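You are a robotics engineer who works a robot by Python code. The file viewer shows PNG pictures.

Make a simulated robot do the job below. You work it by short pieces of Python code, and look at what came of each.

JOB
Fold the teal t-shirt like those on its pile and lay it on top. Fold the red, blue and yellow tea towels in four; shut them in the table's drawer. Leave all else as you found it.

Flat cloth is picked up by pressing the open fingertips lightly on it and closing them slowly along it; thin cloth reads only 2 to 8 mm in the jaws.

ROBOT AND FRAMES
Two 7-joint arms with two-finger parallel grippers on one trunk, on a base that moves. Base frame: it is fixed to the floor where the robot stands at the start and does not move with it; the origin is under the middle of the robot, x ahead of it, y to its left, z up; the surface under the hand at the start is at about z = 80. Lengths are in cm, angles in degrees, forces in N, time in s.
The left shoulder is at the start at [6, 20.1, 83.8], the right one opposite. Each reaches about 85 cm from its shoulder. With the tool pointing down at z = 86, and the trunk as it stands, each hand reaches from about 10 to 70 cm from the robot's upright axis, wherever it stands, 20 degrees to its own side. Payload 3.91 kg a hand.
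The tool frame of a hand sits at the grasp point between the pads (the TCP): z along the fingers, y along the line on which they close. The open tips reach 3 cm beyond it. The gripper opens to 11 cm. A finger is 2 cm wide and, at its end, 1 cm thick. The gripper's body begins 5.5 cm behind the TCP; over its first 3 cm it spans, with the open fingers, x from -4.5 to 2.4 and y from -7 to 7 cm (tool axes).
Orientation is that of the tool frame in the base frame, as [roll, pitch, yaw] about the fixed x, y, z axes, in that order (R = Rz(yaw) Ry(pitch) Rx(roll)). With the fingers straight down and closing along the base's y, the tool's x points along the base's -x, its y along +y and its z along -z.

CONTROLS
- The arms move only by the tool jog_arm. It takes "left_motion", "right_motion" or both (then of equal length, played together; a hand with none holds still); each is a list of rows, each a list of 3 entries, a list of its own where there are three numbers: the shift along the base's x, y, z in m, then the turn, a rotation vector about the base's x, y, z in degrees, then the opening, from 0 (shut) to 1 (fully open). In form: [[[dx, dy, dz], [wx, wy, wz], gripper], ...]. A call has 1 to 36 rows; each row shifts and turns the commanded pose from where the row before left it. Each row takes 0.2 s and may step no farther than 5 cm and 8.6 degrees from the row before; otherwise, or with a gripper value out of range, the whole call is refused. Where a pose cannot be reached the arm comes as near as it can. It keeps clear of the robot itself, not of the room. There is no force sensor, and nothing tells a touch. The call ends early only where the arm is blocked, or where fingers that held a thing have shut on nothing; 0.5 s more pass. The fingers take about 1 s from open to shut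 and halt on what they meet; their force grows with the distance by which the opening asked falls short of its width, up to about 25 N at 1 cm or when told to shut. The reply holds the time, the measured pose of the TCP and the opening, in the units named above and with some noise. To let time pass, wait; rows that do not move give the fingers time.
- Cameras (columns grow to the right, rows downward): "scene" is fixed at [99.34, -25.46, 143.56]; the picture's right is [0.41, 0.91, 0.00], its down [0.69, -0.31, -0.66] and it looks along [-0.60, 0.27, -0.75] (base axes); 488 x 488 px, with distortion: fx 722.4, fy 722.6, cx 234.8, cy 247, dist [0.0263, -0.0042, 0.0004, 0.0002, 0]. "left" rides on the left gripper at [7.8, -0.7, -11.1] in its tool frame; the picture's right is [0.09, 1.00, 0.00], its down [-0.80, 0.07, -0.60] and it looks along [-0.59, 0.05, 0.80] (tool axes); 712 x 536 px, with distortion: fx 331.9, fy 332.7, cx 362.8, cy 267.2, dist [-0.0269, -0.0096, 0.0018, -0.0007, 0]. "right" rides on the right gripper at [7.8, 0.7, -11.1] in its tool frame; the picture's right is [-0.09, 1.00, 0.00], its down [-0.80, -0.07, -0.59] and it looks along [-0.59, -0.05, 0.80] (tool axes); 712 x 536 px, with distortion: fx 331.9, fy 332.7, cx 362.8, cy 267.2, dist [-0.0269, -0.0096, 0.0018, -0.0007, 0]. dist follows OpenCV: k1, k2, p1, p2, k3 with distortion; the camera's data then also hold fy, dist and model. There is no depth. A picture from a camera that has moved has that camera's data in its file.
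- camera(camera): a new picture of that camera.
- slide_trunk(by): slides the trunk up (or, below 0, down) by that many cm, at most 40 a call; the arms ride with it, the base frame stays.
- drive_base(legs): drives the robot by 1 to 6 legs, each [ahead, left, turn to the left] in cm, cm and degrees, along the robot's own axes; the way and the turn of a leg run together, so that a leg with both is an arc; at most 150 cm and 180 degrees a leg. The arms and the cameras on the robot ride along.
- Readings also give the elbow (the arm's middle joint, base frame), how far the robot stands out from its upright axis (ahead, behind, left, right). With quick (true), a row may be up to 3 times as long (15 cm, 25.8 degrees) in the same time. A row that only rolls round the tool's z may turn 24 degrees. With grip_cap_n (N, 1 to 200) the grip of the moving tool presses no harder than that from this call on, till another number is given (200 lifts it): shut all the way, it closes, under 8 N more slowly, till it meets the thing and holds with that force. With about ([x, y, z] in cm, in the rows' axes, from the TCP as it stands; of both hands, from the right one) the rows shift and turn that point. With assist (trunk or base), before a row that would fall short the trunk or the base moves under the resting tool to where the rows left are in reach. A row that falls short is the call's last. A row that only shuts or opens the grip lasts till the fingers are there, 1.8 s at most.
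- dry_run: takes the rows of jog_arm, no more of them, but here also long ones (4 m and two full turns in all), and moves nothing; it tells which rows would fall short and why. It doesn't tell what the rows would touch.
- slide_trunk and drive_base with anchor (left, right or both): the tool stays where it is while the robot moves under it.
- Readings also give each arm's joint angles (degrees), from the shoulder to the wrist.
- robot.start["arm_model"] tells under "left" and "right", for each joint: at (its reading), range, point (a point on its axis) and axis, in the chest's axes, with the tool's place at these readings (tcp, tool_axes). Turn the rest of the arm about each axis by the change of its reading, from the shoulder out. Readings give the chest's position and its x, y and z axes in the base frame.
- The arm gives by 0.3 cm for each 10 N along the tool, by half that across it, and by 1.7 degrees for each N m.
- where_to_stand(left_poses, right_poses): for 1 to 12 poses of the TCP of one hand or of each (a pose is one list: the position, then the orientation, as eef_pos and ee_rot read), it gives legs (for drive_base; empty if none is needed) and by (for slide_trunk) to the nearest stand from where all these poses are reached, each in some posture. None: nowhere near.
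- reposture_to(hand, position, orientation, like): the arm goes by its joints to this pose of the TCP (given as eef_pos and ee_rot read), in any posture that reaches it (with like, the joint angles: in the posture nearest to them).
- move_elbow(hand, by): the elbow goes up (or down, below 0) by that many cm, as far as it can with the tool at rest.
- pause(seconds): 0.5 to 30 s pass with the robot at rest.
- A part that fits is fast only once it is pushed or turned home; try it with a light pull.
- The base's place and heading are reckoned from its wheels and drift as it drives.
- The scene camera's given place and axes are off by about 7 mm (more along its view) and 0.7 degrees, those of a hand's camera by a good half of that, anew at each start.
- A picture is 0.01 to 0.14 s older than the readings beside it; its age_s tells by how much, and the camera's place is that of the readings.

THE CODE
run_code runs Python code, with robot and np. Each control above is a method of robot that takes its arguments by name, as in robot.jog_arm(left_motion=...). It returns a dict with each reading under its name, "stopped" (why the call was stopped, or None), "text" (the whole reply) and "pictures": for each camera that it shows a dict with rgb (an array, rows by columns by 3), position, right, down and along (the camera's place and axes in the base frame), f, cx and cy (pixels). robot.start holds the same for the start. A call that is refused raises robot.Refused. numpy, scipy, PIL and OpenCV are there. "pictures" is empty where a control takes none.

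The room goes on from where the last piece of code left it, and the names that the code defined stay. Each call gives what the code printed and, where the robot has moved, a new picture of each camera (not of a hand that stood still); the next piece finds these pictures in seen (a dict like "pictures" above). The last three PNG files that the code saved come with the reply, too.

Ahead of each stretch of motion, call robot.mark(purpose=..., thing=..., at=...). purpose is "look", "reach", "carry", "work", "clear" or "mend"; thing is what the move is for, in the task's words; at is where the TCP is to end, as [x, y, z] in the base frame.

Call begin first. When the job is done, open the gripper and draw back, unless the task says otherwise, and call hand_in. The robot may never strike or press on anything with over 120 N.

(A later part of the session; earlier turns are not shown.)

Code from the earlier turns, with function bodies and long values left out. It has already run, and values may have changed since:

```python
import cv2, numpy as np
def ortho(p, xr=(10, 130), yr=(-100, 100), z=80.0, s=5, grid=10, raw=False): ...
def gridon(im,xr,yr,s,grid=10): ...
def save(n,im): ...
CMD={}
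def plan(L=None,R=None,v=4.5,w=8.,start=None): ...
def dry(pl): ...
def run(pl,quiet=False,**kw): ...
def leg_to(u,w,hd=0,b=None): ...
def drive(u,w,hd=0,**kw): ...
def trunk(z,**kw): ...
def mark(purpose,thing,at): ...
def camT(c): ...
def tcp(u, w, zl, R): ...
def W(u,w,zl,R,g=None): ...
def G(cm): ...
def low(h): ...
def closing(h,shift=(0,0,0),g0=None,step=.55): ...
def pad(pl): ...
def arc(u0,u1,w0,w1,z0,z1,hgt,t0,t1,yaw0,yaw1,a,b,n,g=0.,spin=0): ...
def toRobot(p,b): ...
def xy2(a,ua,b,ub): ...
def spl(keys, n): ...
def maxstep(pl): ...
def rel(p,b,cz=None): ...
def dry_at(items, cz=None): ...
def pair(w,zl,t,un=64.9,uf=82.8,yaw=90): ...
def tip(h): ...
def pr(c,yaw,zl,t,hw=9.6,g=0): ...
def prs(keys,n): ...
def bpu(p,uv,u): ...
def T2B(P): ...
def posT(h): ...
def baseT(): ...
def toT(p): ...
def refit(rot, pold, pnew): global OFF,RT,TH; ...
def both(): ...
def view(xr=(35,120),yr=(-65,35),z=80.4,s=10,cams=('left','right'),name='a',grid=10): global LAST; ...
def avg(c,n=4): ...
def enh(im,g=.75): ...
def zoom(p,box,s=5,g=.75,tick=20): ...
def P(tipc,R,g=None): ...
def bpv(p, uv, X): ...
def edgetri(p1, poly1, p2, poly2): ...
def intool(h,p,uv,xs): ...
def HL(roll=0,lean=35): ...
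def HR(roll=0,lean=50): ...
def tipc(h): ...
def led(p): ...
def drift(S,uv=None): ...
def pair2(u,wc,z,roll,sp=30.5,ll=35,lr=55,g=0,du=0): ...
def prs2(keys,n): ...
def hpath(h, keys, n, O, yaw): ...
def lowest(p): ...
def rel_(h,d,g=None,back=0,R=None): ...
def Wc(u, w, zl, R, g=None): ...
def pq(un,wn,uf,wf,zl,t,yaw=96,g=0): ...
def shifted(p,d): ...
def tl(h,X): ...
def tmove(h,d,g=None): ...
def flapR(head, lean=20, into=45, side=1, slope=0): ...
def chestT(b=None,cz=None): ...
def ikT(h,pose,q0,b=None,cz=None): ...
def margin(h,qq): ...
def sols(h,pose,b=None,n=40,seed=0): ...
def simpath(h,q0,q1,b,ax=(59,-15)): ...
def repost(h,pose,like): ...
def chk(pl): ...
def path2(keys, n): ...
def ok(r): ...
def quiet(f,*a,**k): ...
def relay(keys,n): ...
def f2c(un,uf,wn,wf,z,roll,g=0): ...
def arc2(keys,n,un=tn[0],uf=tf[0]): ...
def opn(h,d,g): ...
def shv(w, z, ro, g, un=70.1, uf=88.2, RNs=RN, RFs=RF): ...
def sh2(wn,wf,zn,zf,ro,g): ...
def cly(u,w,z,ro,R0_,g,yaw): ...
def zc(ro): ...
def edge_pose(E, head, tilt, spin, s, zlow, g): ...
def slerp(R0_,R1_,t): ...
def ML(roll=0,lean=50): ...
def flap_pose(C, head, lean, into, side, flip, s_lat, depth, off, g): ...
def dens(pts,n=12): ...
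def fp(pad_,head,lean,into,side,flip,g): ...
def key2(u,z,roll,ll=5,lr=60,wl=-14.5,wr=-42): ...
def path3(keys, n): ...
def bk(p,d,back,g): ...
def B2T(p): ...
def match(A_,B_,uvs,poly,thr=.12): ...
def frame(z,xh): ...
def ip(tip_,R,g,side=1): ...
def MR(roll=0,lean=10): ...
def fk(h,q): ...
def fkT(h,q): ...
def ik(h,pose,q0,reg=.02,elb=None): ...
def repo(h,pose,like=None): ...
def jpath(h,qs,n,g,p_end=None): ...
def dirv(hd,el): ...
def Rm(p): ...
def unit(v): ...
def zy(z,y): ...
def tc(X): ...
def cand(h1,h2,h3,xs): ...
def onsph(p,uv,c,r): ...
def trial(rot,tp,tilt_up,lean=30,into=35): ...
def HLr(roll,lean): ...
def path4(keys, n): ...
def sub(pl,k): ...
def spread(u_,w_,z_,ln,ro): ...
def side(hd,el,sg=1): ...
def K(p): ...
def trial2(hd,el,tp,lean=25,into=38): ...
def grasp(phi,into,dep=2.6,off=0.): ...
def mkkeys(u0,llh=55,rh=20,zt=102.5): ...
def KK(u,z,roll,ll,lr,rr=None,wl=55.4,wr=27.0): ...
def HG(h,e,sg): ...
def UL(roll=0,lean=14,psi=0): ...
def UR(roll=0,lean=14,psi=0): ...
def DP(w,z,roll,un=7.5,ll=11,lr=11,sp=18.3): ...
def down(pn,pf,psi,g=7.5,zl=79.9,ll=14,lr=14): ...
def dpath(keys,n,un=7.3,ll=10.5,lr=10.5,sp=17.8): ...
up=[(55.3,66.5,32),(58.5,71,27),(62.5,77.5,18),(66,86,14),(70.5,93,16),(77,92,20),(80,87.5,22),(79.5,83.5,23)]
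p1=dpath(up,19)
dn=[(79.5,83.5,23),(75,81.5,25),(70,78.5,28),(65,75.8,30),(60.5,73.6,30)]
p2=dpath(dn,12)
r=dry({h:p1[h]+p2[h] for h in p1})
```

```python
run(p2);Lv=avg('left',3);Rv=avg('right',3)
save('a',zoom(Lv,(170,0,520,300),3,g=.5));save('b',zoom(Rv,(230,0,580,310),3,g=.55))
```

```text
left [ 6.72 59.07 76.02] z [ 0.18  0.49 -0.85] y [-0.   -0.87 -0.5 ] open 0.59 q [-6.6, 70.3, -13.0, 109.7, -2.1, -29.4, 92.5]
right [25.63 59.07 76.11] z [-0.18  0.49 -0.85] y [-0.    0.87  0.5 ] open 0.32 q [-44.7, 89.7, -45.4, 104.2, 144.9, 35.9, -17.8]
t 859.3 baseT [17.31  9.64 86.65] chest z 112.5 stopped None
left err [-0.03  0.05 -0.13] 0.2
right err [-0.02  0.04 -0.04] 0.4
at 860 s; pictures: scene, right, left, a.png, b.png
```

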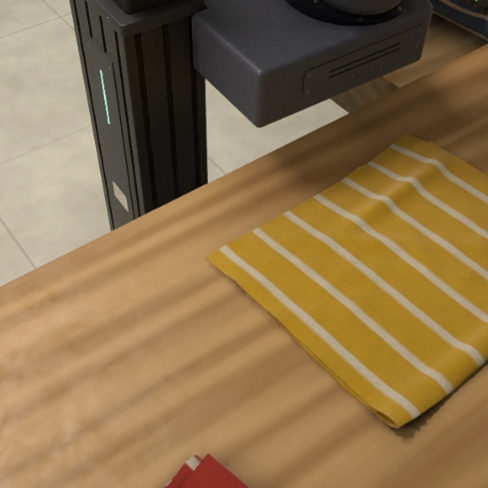

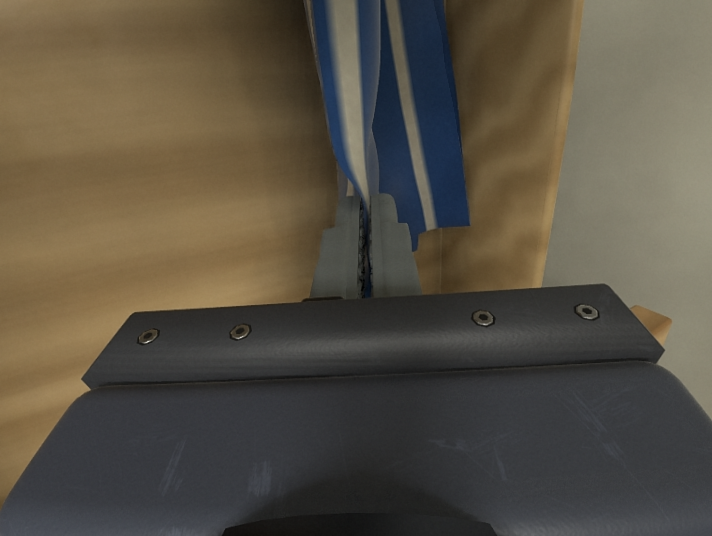

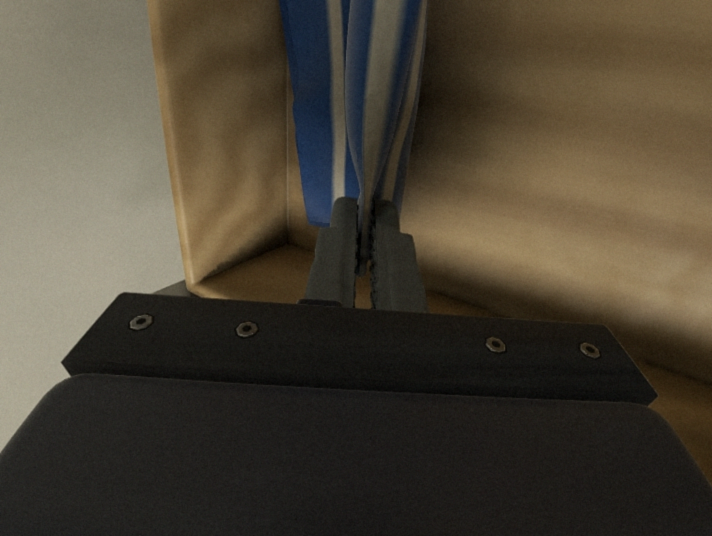

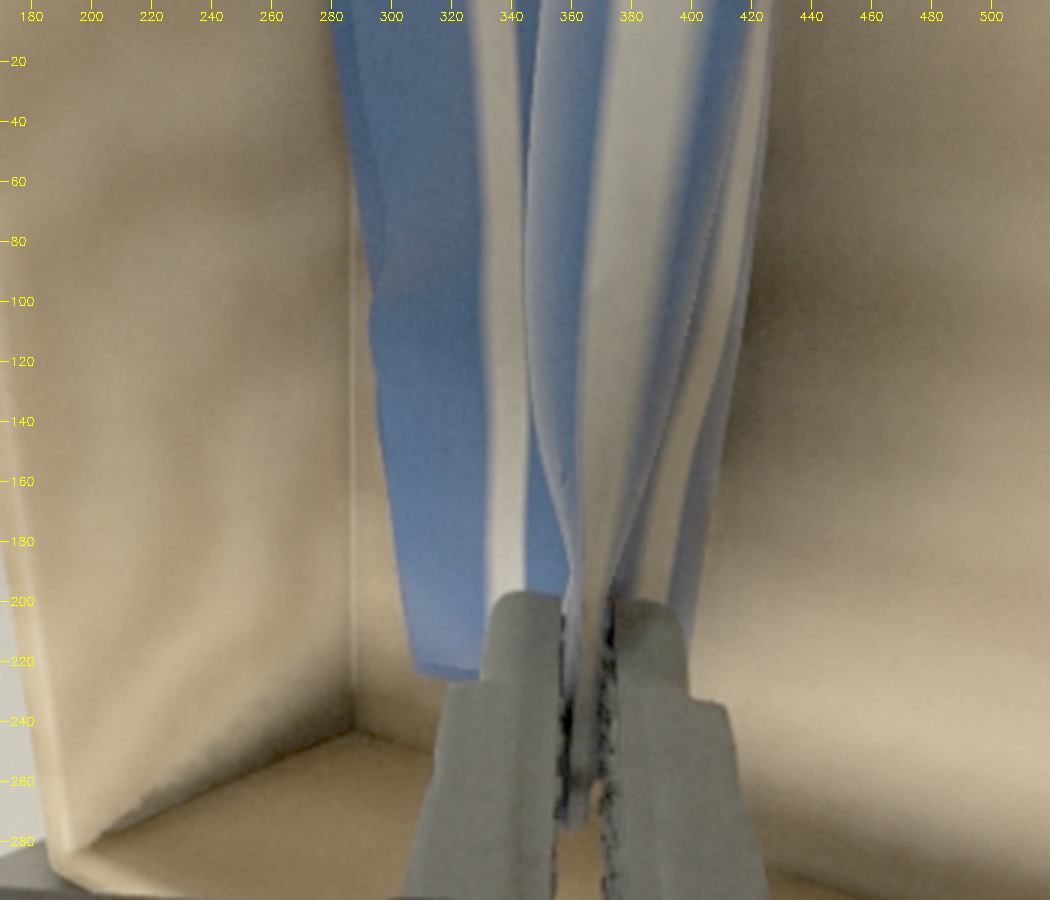

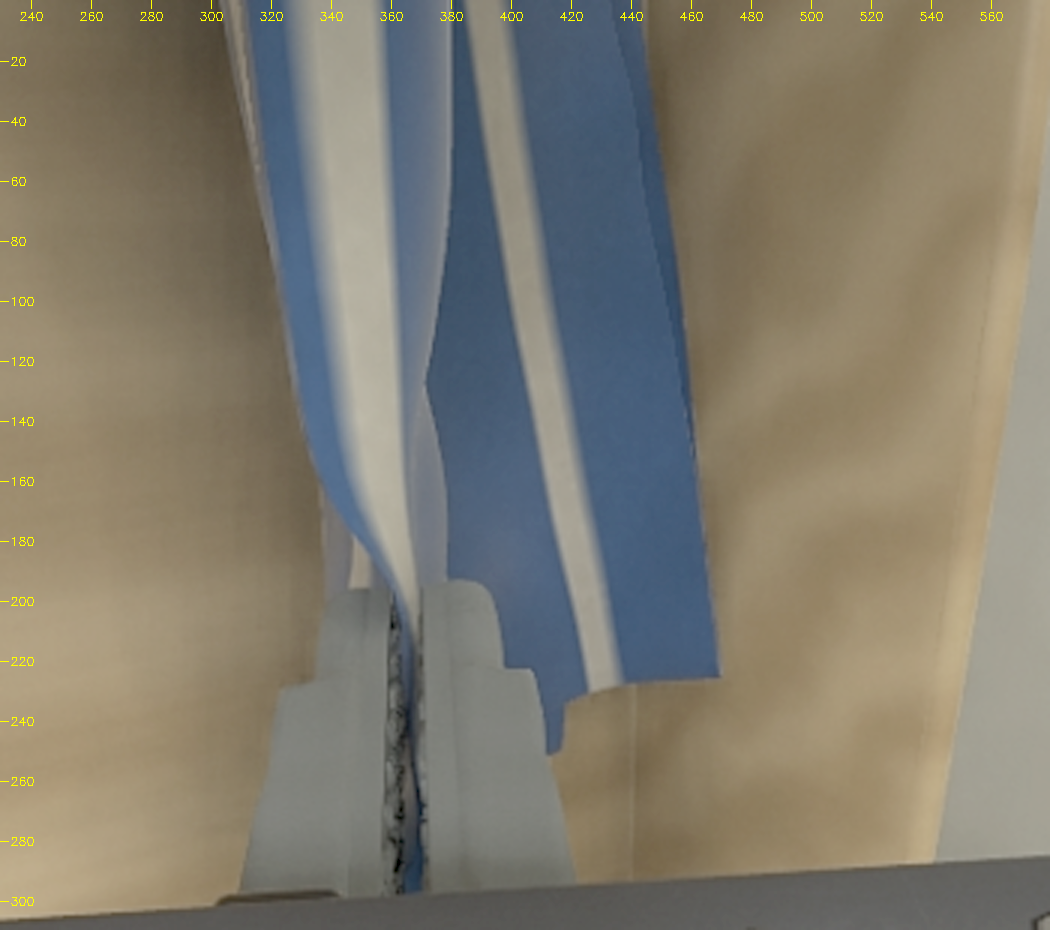

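```python
import inspect
print(CMD); print(baseT())
```

```text
{'left': [array([ 6.75329342, 59.02511764, 76.15457119]), array([[ 9.83254908e-01, -4.14340874e-16,  1.82235525e-01],
       [-9.11177627e-02, -8.66025404e-01,  4.91627454e-01],
       [ 1.57820595e-01, -5.00000000e-01, -8.51523728e-01]]), 0], 'right': [array([25.64670658, 59.02511764, 76.15457119]), array([[-9.83254908e-01, -2.97483363e-17, -1.82235525e-01],
       [-9.11177627e-02,  8.66025404e-01,  4.91627454e-01],
       [ 1.57820595e-01,  5.00000000e-01, -8.51523728e-01]]), 0]}
[17.3056972   9.64136496 86.65      ]
at 860 s; pictures: none, as the robot has not moved
```

```python
pl=dpath([(60.5,73.6,30),(57.5,72.5,30),(55,69.5,31),(53.5,66.5,32)],9)
r=dry(pl)
Lv=avg('left');Rv=avg('right')
save(Lv['rgb'],'a.png');save(Rv['rgb'],'b.png')
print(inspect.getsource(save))
```

```text
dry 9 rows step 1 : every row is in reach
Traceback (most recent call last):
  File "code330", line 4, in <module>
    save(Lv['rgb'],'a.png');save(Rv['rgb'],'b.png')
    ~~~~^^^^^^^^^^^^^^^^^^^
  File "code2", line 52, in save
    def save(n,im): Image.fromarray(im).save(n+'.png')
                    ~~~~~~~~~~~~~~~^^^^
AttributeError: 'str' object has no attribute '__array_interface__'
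at 860 s; pictures: scene
```

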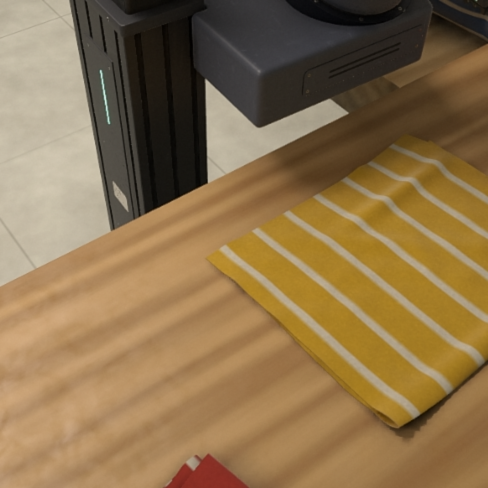

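```python
save('a',Lv['rgb']);save('b',Rv['rgb'])
```

```text
at 860 s; pictures: a.png, b.png
```

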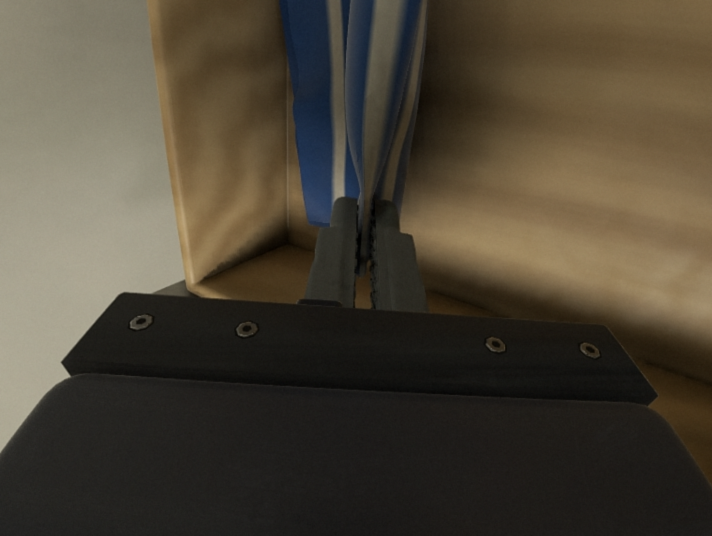

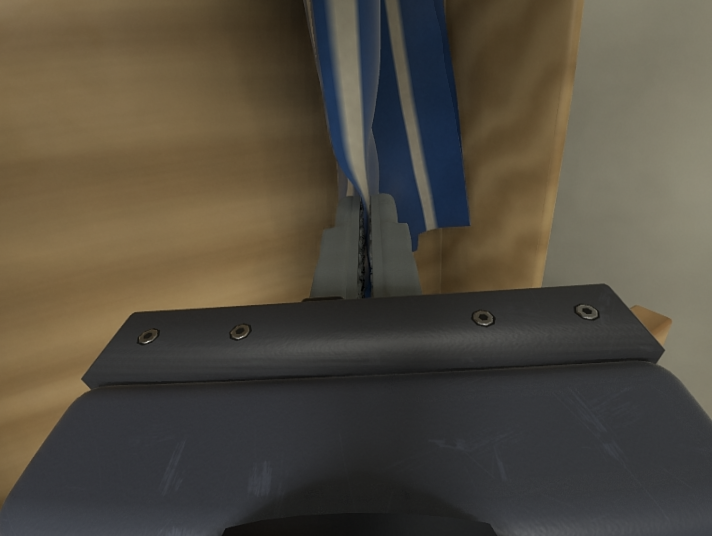

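```python
mark('carry','blue tea towel',(16,53.5,66.5))
run(pl)
Lv=avg('left');Rv=avg('right')
save('a',ortho(Lv,(-3,22),(45,75),65.5,24,5));save('b',ortho(Rv,(12,37),(45,75),65.5,24,5))
```

```text
left [ 6.7  51.95 68.92] z [ 0.18  0.52 -0.83] y [-0.   -0.85 -0.53] open 0.66 q [-3.6, 85.5, -13.2, 112.1, -1.9, -49.2, 92.3]
right [25.61 52.04 69.21] z [-0.18  0.52 -0.83] y [0.   0.85 0.53] open 0.32 q [-61.8, 118.1, -50.9, 107.9, 164.4, 53.2, -3.4]
t 861.9 baseT [17.31  9.64 86.65] chest z 112.54 stopped None
left err [-0.05  0.01 -0.08] 0.2
right err [-0.03  0.11  0.21] 0.1
at 862 s; pictures: scene, right, left, a.png, b.png
```

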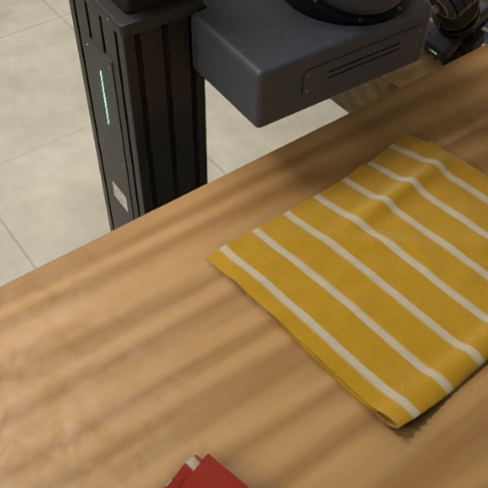

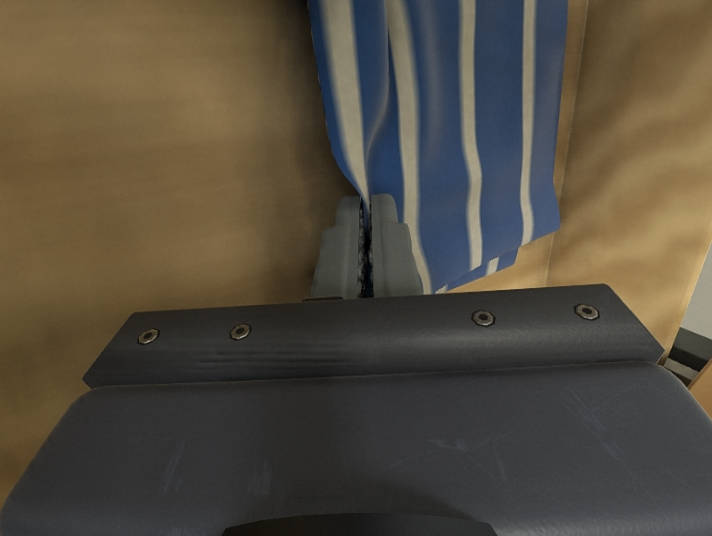

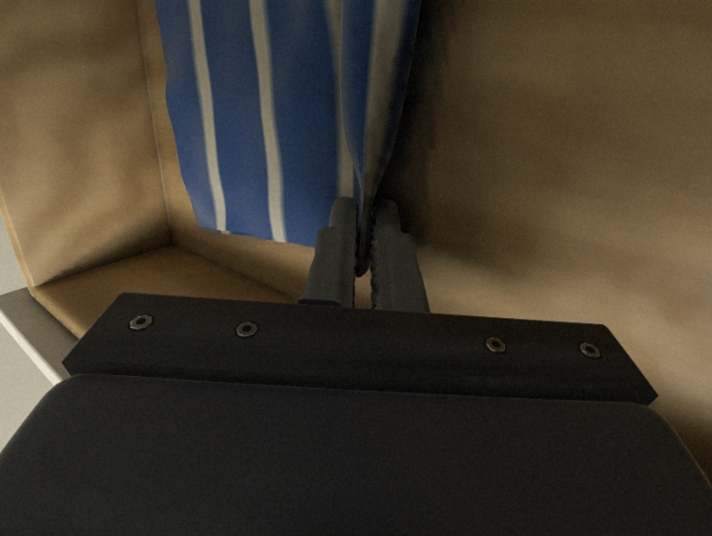

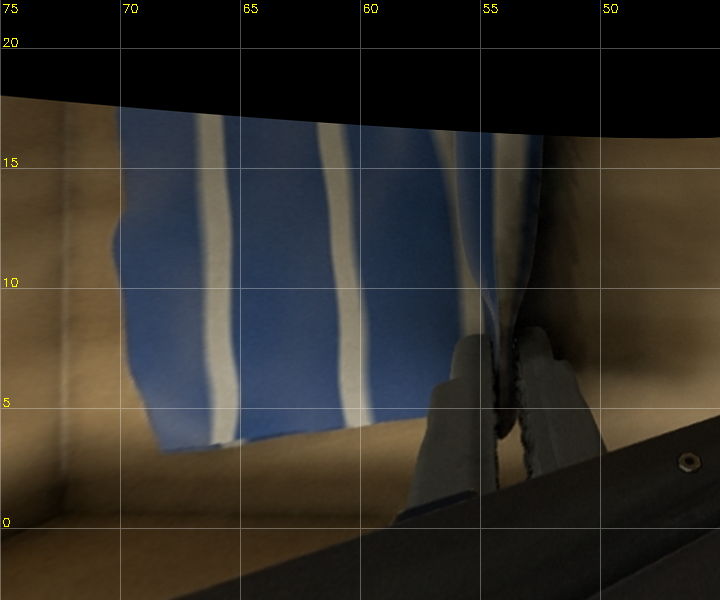

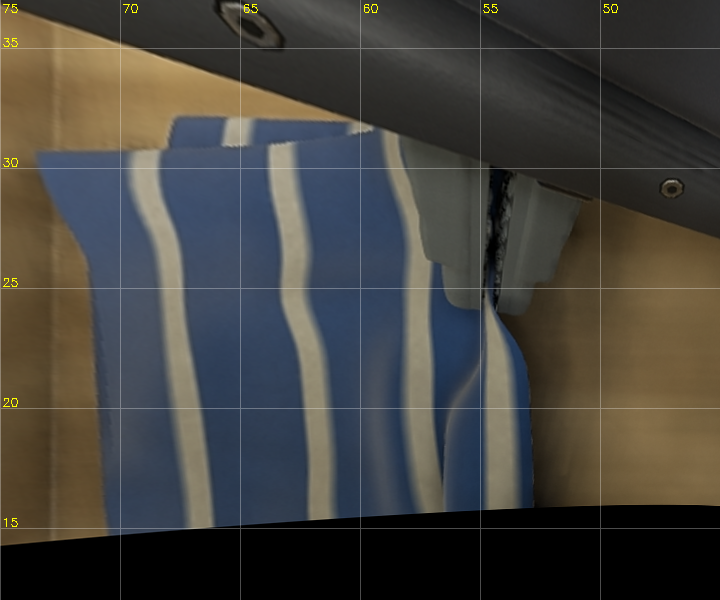

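```python
mark('clear','blue tea towel',(16,46,78))
L0,R0=CMD['left'],CMD['right']
Lw=[bk(L0,(0,-.3,0),0,G(2.2)),bk(L0,(0,-2.5,0),2.5,G(2.6)),bk(L0,(1,-3,3),7,G(2.6))]
Rw=[bk(R0,(0,-.3,0),0,G(2.2)),bk(R0,(0,-2.5,0),2.5,G(2.6)),bk(R0,(-1,-3,3),7,G(2.6))]
pl=plan(Lw,Rw,v=[1,1.5,3]);print(len(pl['left']))
r=dry(pl)
for h in pl: print([np.round(x[0],1).tolist() for x in pl[h]])
```

```text
7
dry 7 rows step 1 : right hand would fall short: row 3, 5, 6, 7 (row 3: joint 2, 5 at its end (1 is at the shoulder); short by 1.5 cm and 1.0 degrees; another posture of the arm reaches the last pose; with assist the robot looks for a place from which the rows are in reach)
[[6.8, 51.6, 69.0], [6.6, 50.5, 69.7], [6.4, 49.3, 70.4], [6.3, 48.1, 71.1], [6.4, 47.2, 73.3], [6.4, 46.2, 75.6], [6.5, 45.3, 77.8]]
[[25.6, 51.6, 69.0], [25.8, 50.5, 69.7], [26.0, 49.3, 70.4], [26.1, 48.1, 71.1], [26.0, 47.2, 73.3], [26.0, 46.2, 75.6], [25.9, 45.3, 77.8]]
at 862 s; pictures: scene
```

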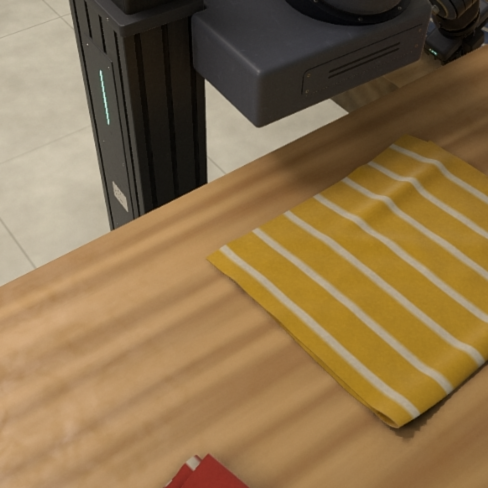

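```python
def DG(w,z,roll,g,**k):
    a,b=DP(w,z,roll,**{**dict(un=7.3,ll=10.5,lr=10.5,sp=17.8),**k});return [a[0],a[1],G(g)],[b[0],b[1],G(g)]
ks=[DG(53.2,66.5,31,2.2),DG(51,67.2,27,2.6),DG(49.5,69,22,2.6),DG(49,74,14,2.6),DG(51,80,10,2.6)]
pl=plan([k[0] for k in ks],[k[1] for k in ks],v=[1,1.5,2,3.5,4]);print(len(pl['left']))
r=dry(pl)
```

```text
9
dry 9 rows step 1 : every row is in reach
at 862 s; pictures: scene
```

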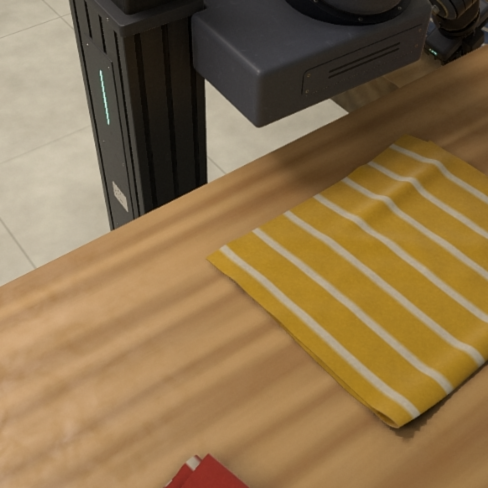

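```python
mark('clear','blue tea towel',(16,51,80))
ks=[DG(53.5,66.5,32,2.2),DG(51,67.2,27,2.6),DG(49.5,69,22,2.6),DG(49,74,14,2.6),DG(51,80,10,2.6)]
pl=plan([k[0] for k in ks],[k[1] for k in ks],v=[1,1.2,2,3.5,4])
run(pl)
Lv=avg('left');Rv=avg('right')
save('a',ortho(Lv,(-3,37),(40,78),65.5,18,5));save('b',ortho(Rv,(-3,37),(40,78),65.5,18,5))
```

```text
left [ 6.74 50.6  82.87] z [ 0.18  0.17 -0.97] y [ 0.   -0.98 -0.17] open 2.55 q [-12.4, 53.6, -13.3, 121.1, 2.6, -3.8, 93.4]
right [25.57 50.52 82.83] z [-0.18  0.17 -0.97] y [0.   0.99 0.17] open 2.62 q [-53.2, 76.4, -50.6, 115.5, 99.4, 36.5, 21.3]
t 865.6 baseT [17.31  9.64 86.65] chest z 112.48 stopped None
left err [-0.01  0.11 -0.03] 0.1
right err [-0.08  0.03 -0.07] 0.3
at 866 s; pictures: scene, right, left, a.png, b.png
```

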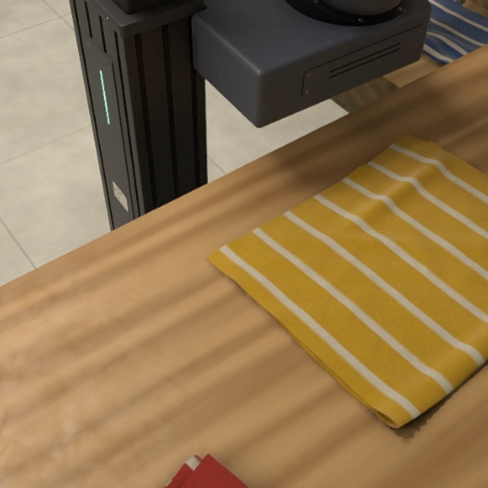

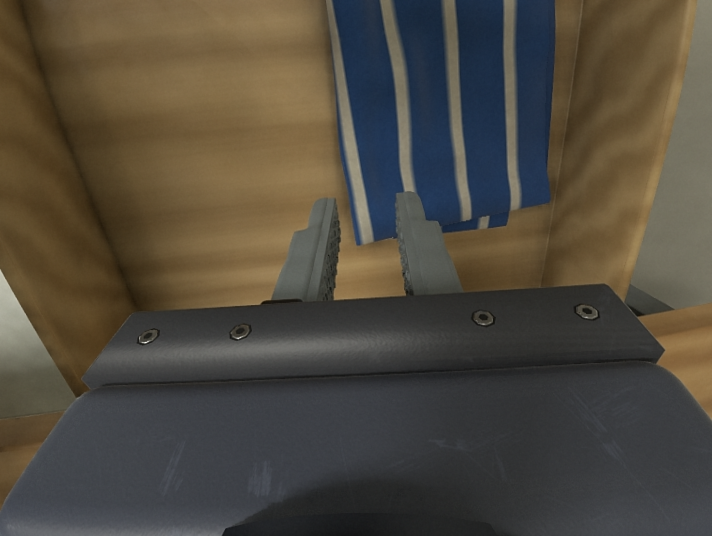

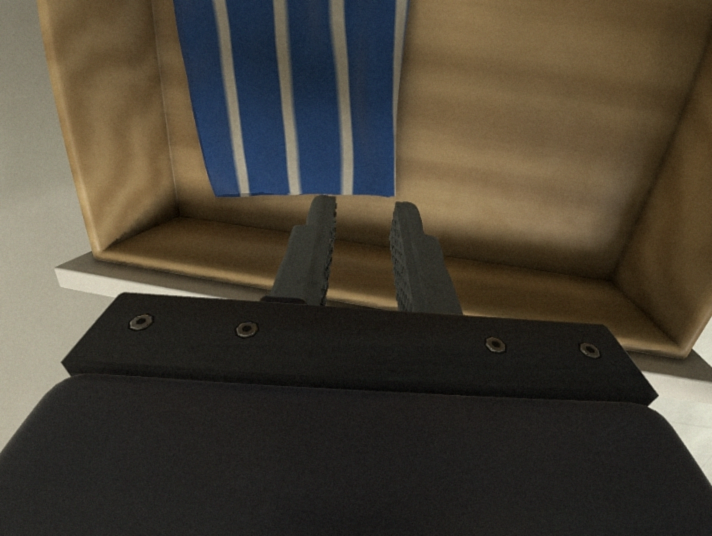

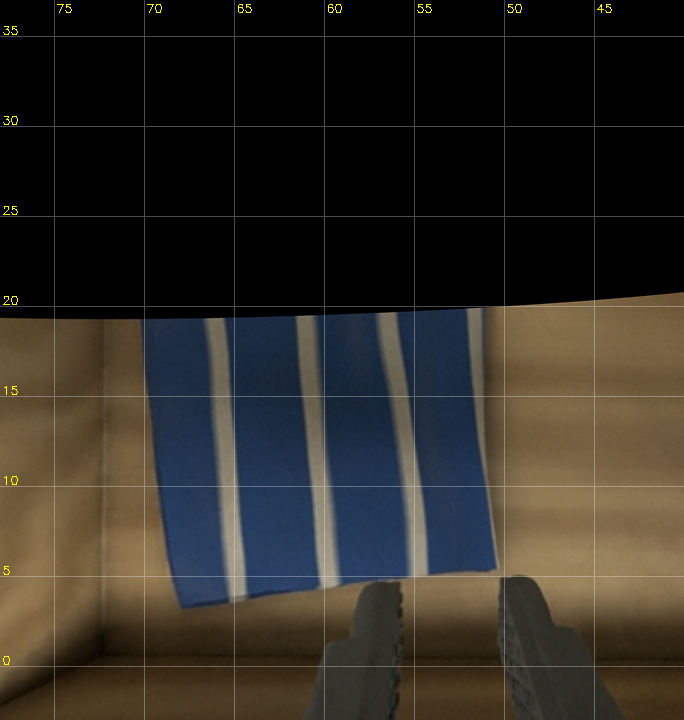

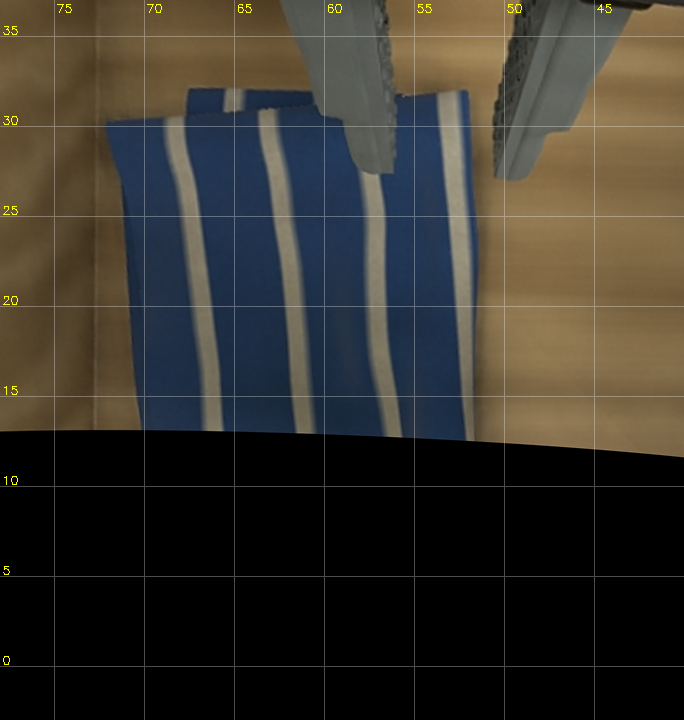

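```python
S=avg('scene');save('a',ortho(S,(35,105),(-60,30),80.5,9,5))
```

```text
at 866 s; pictures: a.png
```

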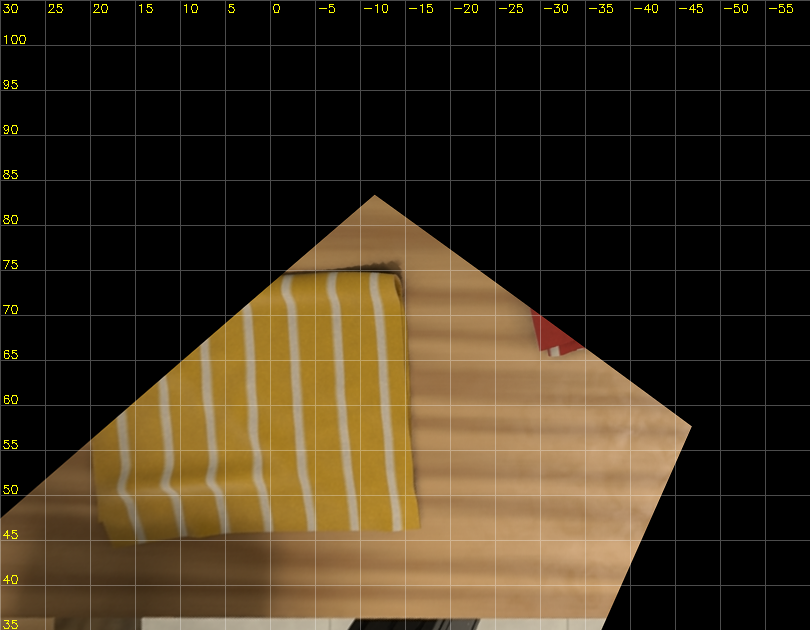

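```python
pn=np.array([50.5,1.7,0]);pf=np.array([68.2,3.1,0]);psi=4.5
Lw,Rw=down(pn,pf,psi)
b0=baseT()
up=DG(51,100,0,5)
def hov(z,g=7.5): return P(pn+[0,0,z],UL(0,14,psi),G(g)),P(pf+[0,0,z],UR(0,14,psi),G(g))
import io,contextlib
def q_(f,*a,**k):
    s=io.StringIO()
    with contextlib.redirect_stdout(s): r=f(*a,**k)
    return r
for S1 in [(17,-38,60),(20,-35,70),(20,-40,80),(20,-30,55),(20,-20,40),(17,-8,25)]:
    it=[(b0,*up),(S1,*hov(100)),(S1,*hov(92)),(S1,Lw[1],Rw[1]),(S1,*hov(100))]
    print(S1,q_(dry_at,it)['text'][:330])
print()
for S2 in [(17,0,87),(17,-5,87),(17,-10,87),(17,-15,87)]:
  for rl in (30,15):
    it=[(b0,*up)]+[(S2,*DG(*k,0)) for k in [(22,100,0),(22,84,-10),(30,77,-rl*.8),(40,73.6,-rl),(44,69.5,-rl),(46,66.5,-rl)]]
    print(S2,rl,q_(dry_at,it)['text'][:330])
```

```text
(17, -38, 60) every row is in reach
(20, -35, 70) every row is in reach
(20, -40, 80) every row is in reach
(20, -30, 55) every row is in reach
(20, -20, 40) every row is in reach
(17, -8, 25) left hand would fall short: row 2, 4 (row 2: the arm would meet the robot's body; short by 0.5 cm and 2.0 degrees; the last pose is in reach with the trunk moved by -25.0 cm; with assist the robot looks for a place from which the rows are in reach)

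(17, 0, 87) 30 left hand would fall short: row 3, 4, 5, 6, 7 (row 3: the arm would meet the robot's body; short by 4.0 cm and 2.0 degrees; another posture of the arm reaches the last pose; with assist the robot looks for a place from which the rows are in reach)
right hand would fall short: row 3 (row 3: the arm would meet the robot's body; sh
(17, 0, 87) 15 left hand would fall short: row 3, 4, 5, 6, 7 (row 3: the arm would meet the robot's body; short by 4.0 cm and 2.0 degrees; another posture of the arm reaches the last pose; with assist the robot looks for a place from which the rows are in reach)
right hand would fall short: row 3 (row 3: the arm would meet the robot's body; sh
(17, -5, 87) 30 every row is in reach
(17, -5, 87) 15 every row is in reach
(17, -10, 87) 30 left hand would fall short: row 7 (row 7: joint 4 at its end (1 is at the shoulder); short by 1.3 cm and 0.0 degrees; the last pose is in reach with the trunk moved by -5.0 cm; with assist the robot looks for a place from which the rows are in reach)
right hand would fall short: row 7 (row 7: joint 4 at its end (1 is at the shou
(17, -10, 87) 15 every row is in reach
(17, -15, 87) 30 left hand would fall short: row 6, 7 (row 6: joint 4 at its end (1 is at the shoulder); short by 3.0 cm and 0.0 degrees; no clear posture reaches the last pose from here; it does with the base 10.0 cm ahead and 0.0 to the left and the trunk moved by -15.0; it does with the tool turned by [29.0, 6.0, 5.0] degrees about the base a
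(17, -15, 87) 15 right hand would fall short: row 7 (row 7: joint 4 at its end (1 is at the shoulder); short by 2.2 cm and 0.0 degrees; the last pose is in reach with the trunk moved by -10.0 cm; with assist the robot looks for a place from which the rows are in reach)
at 866 s; pictures: scene
```

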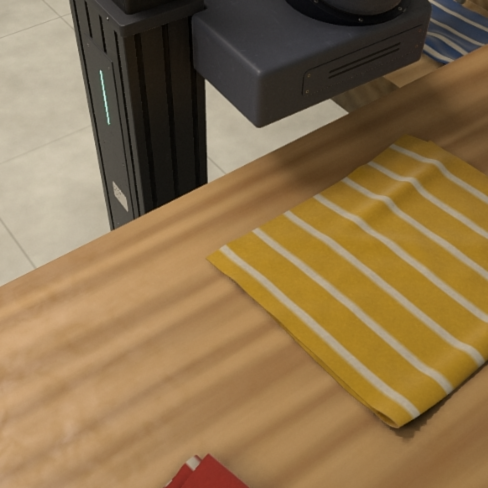

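```python
S1=(19,-28,55)
hl,hr=hov(92)
hl2,hr2=rel(hl,S1),rel(hr,S1)
print(np.round(hl2[0],1),np.round(hr2[0],1))
mid=DG(50,88,3,4)
pl=plan([mid[0],hl2],[mid[1],hr2],v=[4,4.5])
r=dry(pl);print([lowest(x) for x in pl['right']])
print(q_(dry_at,[(b0,*mid),(S1,hl,hr),(S1,Lw[1],Rw[1]),(S1,*hov(100))])['text'])
print(leg_to(*S1))
```

```text
[28.  51.  94.9] [43.5 62.4 94.9]
dry 8 rows step 1 : every row is in reach
[82.1, 84.9, 87.7, 88.5, 89.3, 90.1, 90.9, 91.8]
every row is in reach
[-35.4454588870136, -14.142912192530828, -31.650000000000006]
at 866 s; pictures: scene
```

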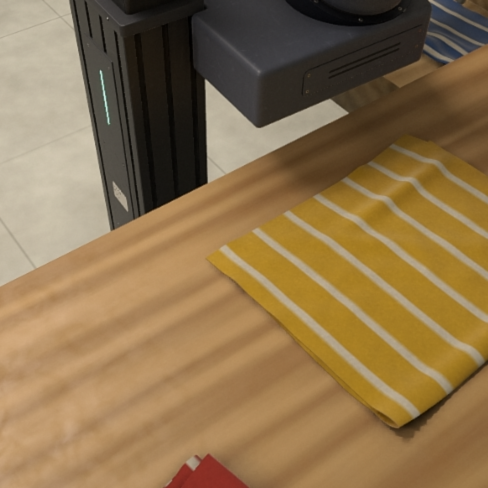

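```python
mark('reach','yellow tea towel',(59,2.4,95))
run(pl,quiet=True)
drive(*S1)
Lv=avg('left');Rv=avg('right')
save('a',ortho(Lv,(35,80),(-22,26),80.5,15,5));save('b',ortho(Rv,(35,80),(-22,26),80.5,15,5))
```

```text
left [49.5   1.39 94.86] z [ 0.24  0.02 -0.97] y [ 0.09 -1.    0.  ] open 7.46 q [-57.6, 55.1, -28.7, 101.8, 23.2, 27.7, 147.8]
right [68.56  3.   94.75] z [-0.24 -0.02 -0.97] y [-0.09  1.   -0.  ] open 7.53 q [-25.7, 67.0, -64.7, 75.1, 46.8, 75.1, 15.8]
t 870.5 baseT [ 18.98 -28.35  55.65] chest z 112.48 stopped None
at 870 s; pictures: scene, right, left, a.png, b.png
```

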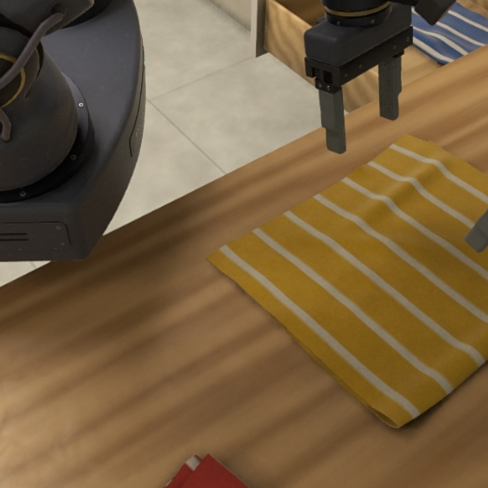

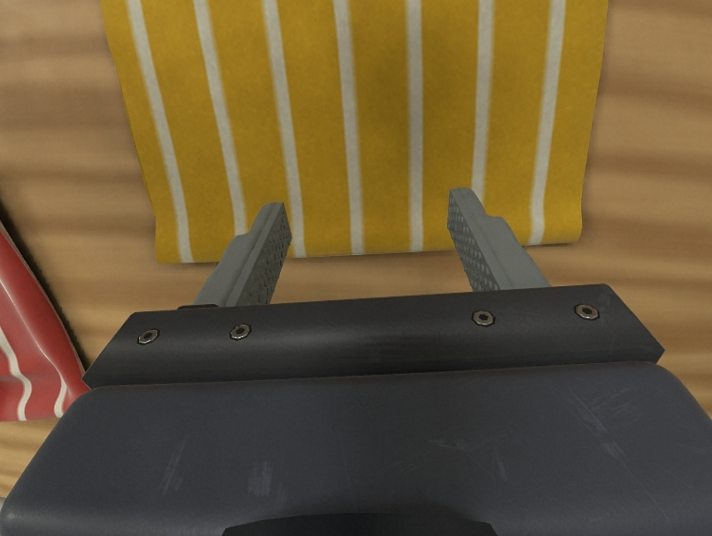

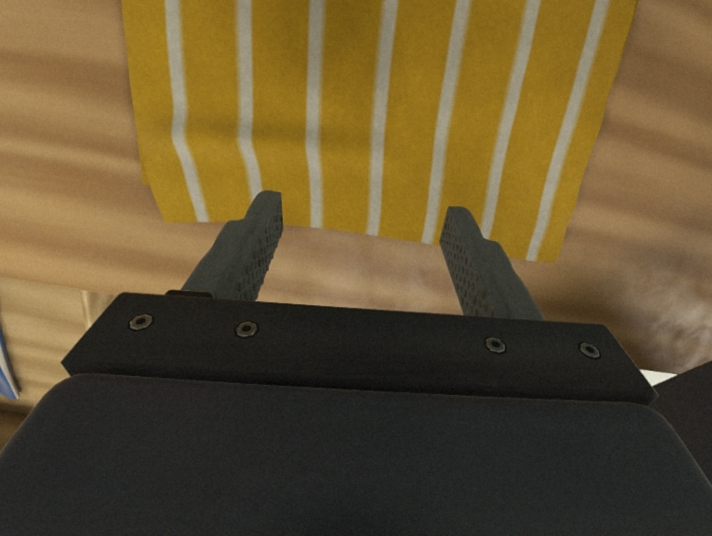

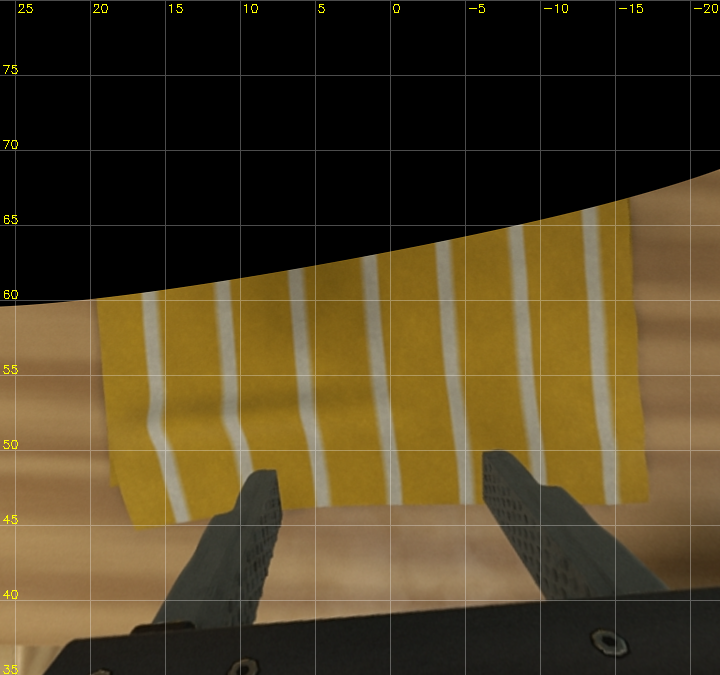

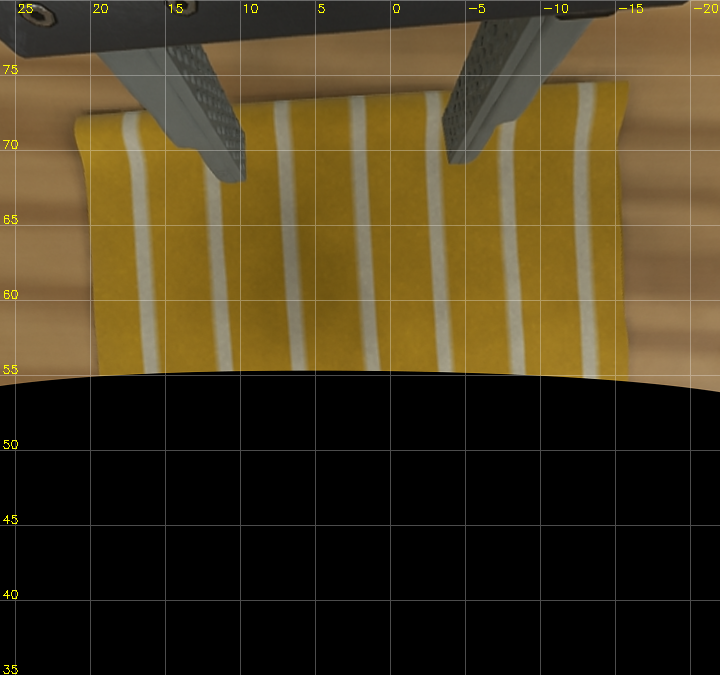

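```python
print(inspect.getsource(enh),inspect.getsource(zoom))
Lv=avg('left',8);S=avg('scene',8)
o=ortho(Lv,(42,60),(-20,22),80.5,22,5,raw=True).astype(float)
g=o[...,0]+o[...,1]
g=np.clip((g-np.percentile(g,3))/(np.percentile(g,85)-np.percentile(g,3)),0,1)*255
save('a',gridon(np.dstack([g]*3).astype(np.uint8),(42,60),(-20,22),22,5))
save('b',cv2.resize(S['rgb'][110:440,190:488],None,fx=3,fy=3,interpolation=cv2.INTER_CUBIC))
```

```text
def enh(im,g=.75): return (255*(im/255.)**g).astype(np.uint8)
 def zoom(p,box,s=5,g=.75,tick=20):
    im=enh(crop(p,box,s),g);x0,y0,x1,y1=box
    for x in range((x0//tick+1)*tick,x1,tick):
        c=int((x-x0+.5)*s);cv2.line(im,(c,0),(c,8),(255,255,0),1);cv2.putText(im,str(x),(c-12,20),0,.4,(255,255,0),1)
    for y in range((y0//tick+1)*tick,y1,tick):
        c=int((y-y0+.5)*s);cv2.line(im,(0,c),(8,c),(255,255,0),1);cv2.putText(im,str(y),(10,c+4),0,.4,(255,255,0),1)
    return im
at 870 s; pictures: a.png, b.png
```

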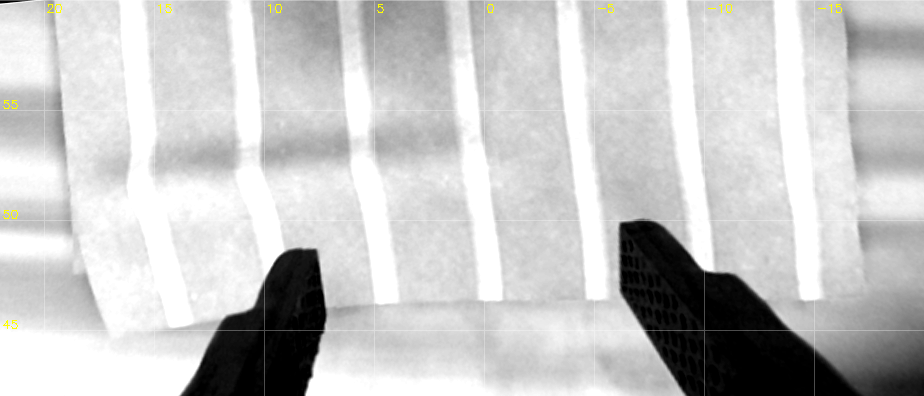

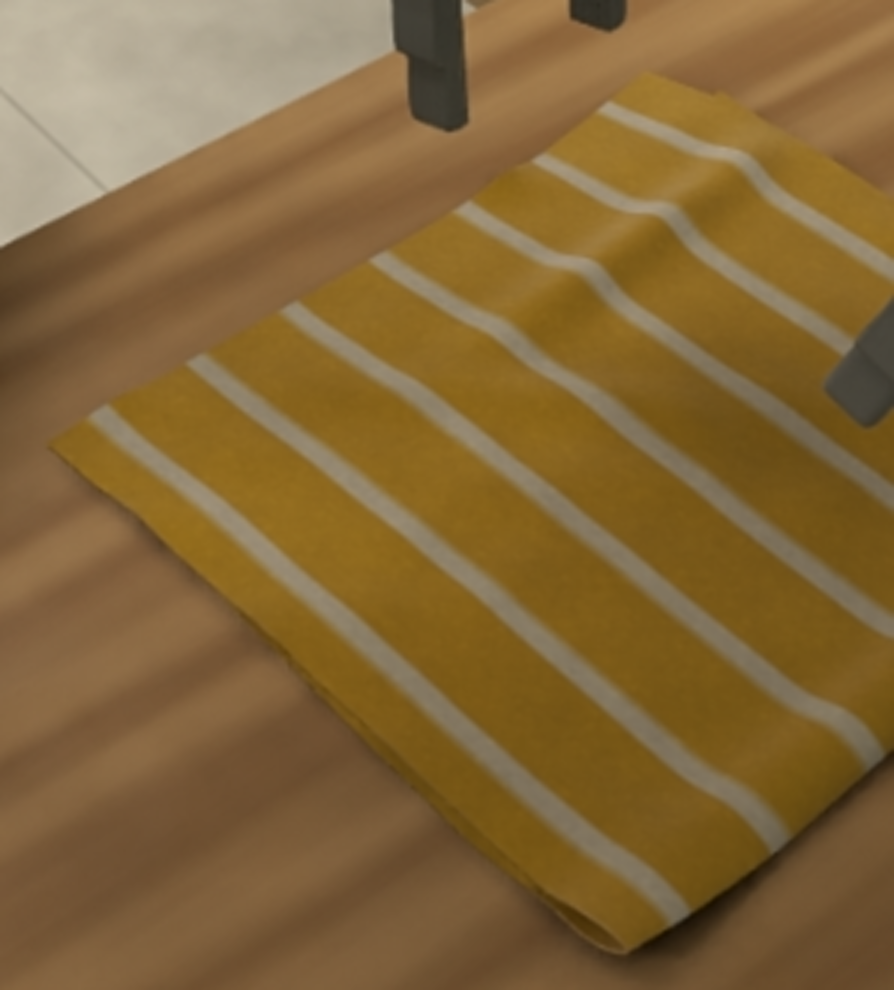

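```python
pn=np.array([50.6,0.65,0]);pf=np.array([66.9,1.85,0]);psi=4.2
Lw,Rw=down(pn,pf,psi)
pl=plan(Lw,Rw,v=[3.5,.9])
r=dry(pl)
t=q_(dry_at,[(baseT(),*hov(100,0)),(baseT(),*DG(20,100,0,0,un=15,sp=16.3)),])
it=[(baseT(),*hov(100,0))]+[((17,-5,87),*DG(*k,0,un=8.8,sp=16.3)) for k in [(22.4,100,0),(22.4,84,-10),(30,77,-24),(40,73.6,-30),(44,69.5,-30),(46,66.5,-30)]]
print(q_(dry_at,it)['text'])
if ok(r):
    mark('reach','yellow tea towel',(59,1.2,83))
    run(pl)
```

```text
dry 6 rows step 1 : every row is in reach
every row is in reach
left [49.9   0.64 83.34] z [ 0.24  0.02 -0.97] y [ 0.08 -1.   -0.  ] open 7.46 q [-48.3, 70.0, -19.4, 99.3, 27.4, 12.3, 142.2]
right [67.61  1.89 83.29] z [-0.24 -0.02 -0.97] y [-0.08  1.   -0.  ] open 7.53 q [-19.6, 76.6, -57.7, 77.0, 53.2, 62.7, 11.1]
t 872.0 baseT [ 18.98 -28.36  55.65] chest z 112.54 stopped None
left err [0.02 0.04 0.29] 0.3
right err [-0.01 -0.01  0.24] 0.3
at 872 s; pictures: scene, right, left
```

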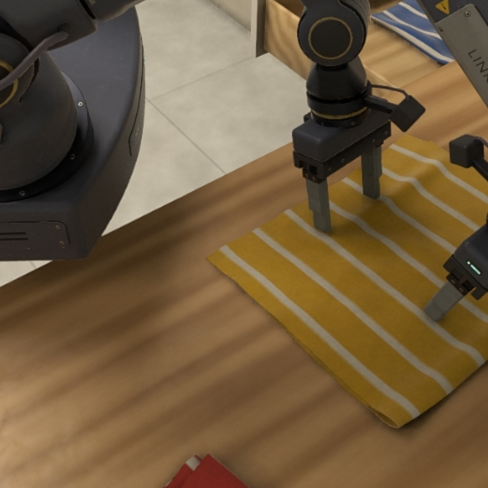

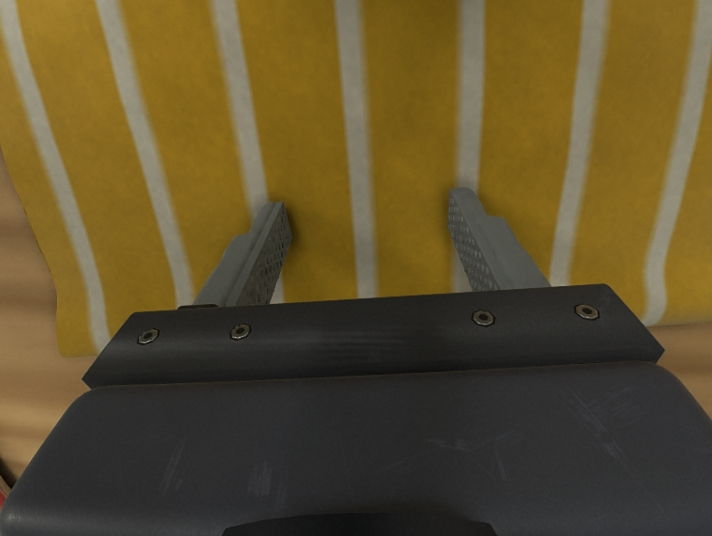

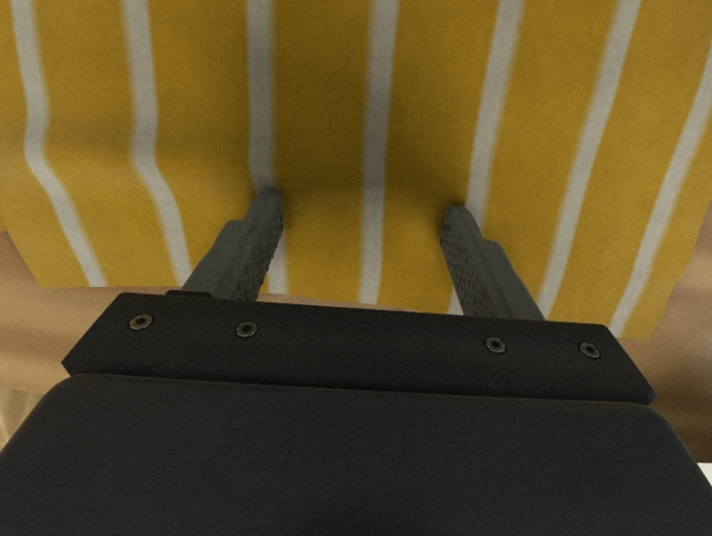

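```python
mark('work','yellow tea towel',(59,1.2,83))
run(pad({'left':closing('left'),'right':closing('right')}))
```

```text
left [49.98  0.58 83.35] z [ 0.25  0.02 -0.97] y [ 0.07 -1.    0.  ] open 0.42 q [-48.2, 69.9, -19.3, 99.3, 27.5, 12.2, 141.7]
right [67.66  1.97 83.29] z [-0.24 -0.01 -0.97] y [-0.07  1.    0.01] open 1.23 q [-19.4, 76.4, -57.4, 76.9, 53.3, 62.6, 11.2]
t 878.2 baseT [ 18.98 -28.36  55.65] chest z 112.51 stopped None
left err [ 0.11 -0.01  0.3 ] 0.3
right err [0.04 0.06 0.24] 0.4
at 878 s; pictures: scene, right, left
```

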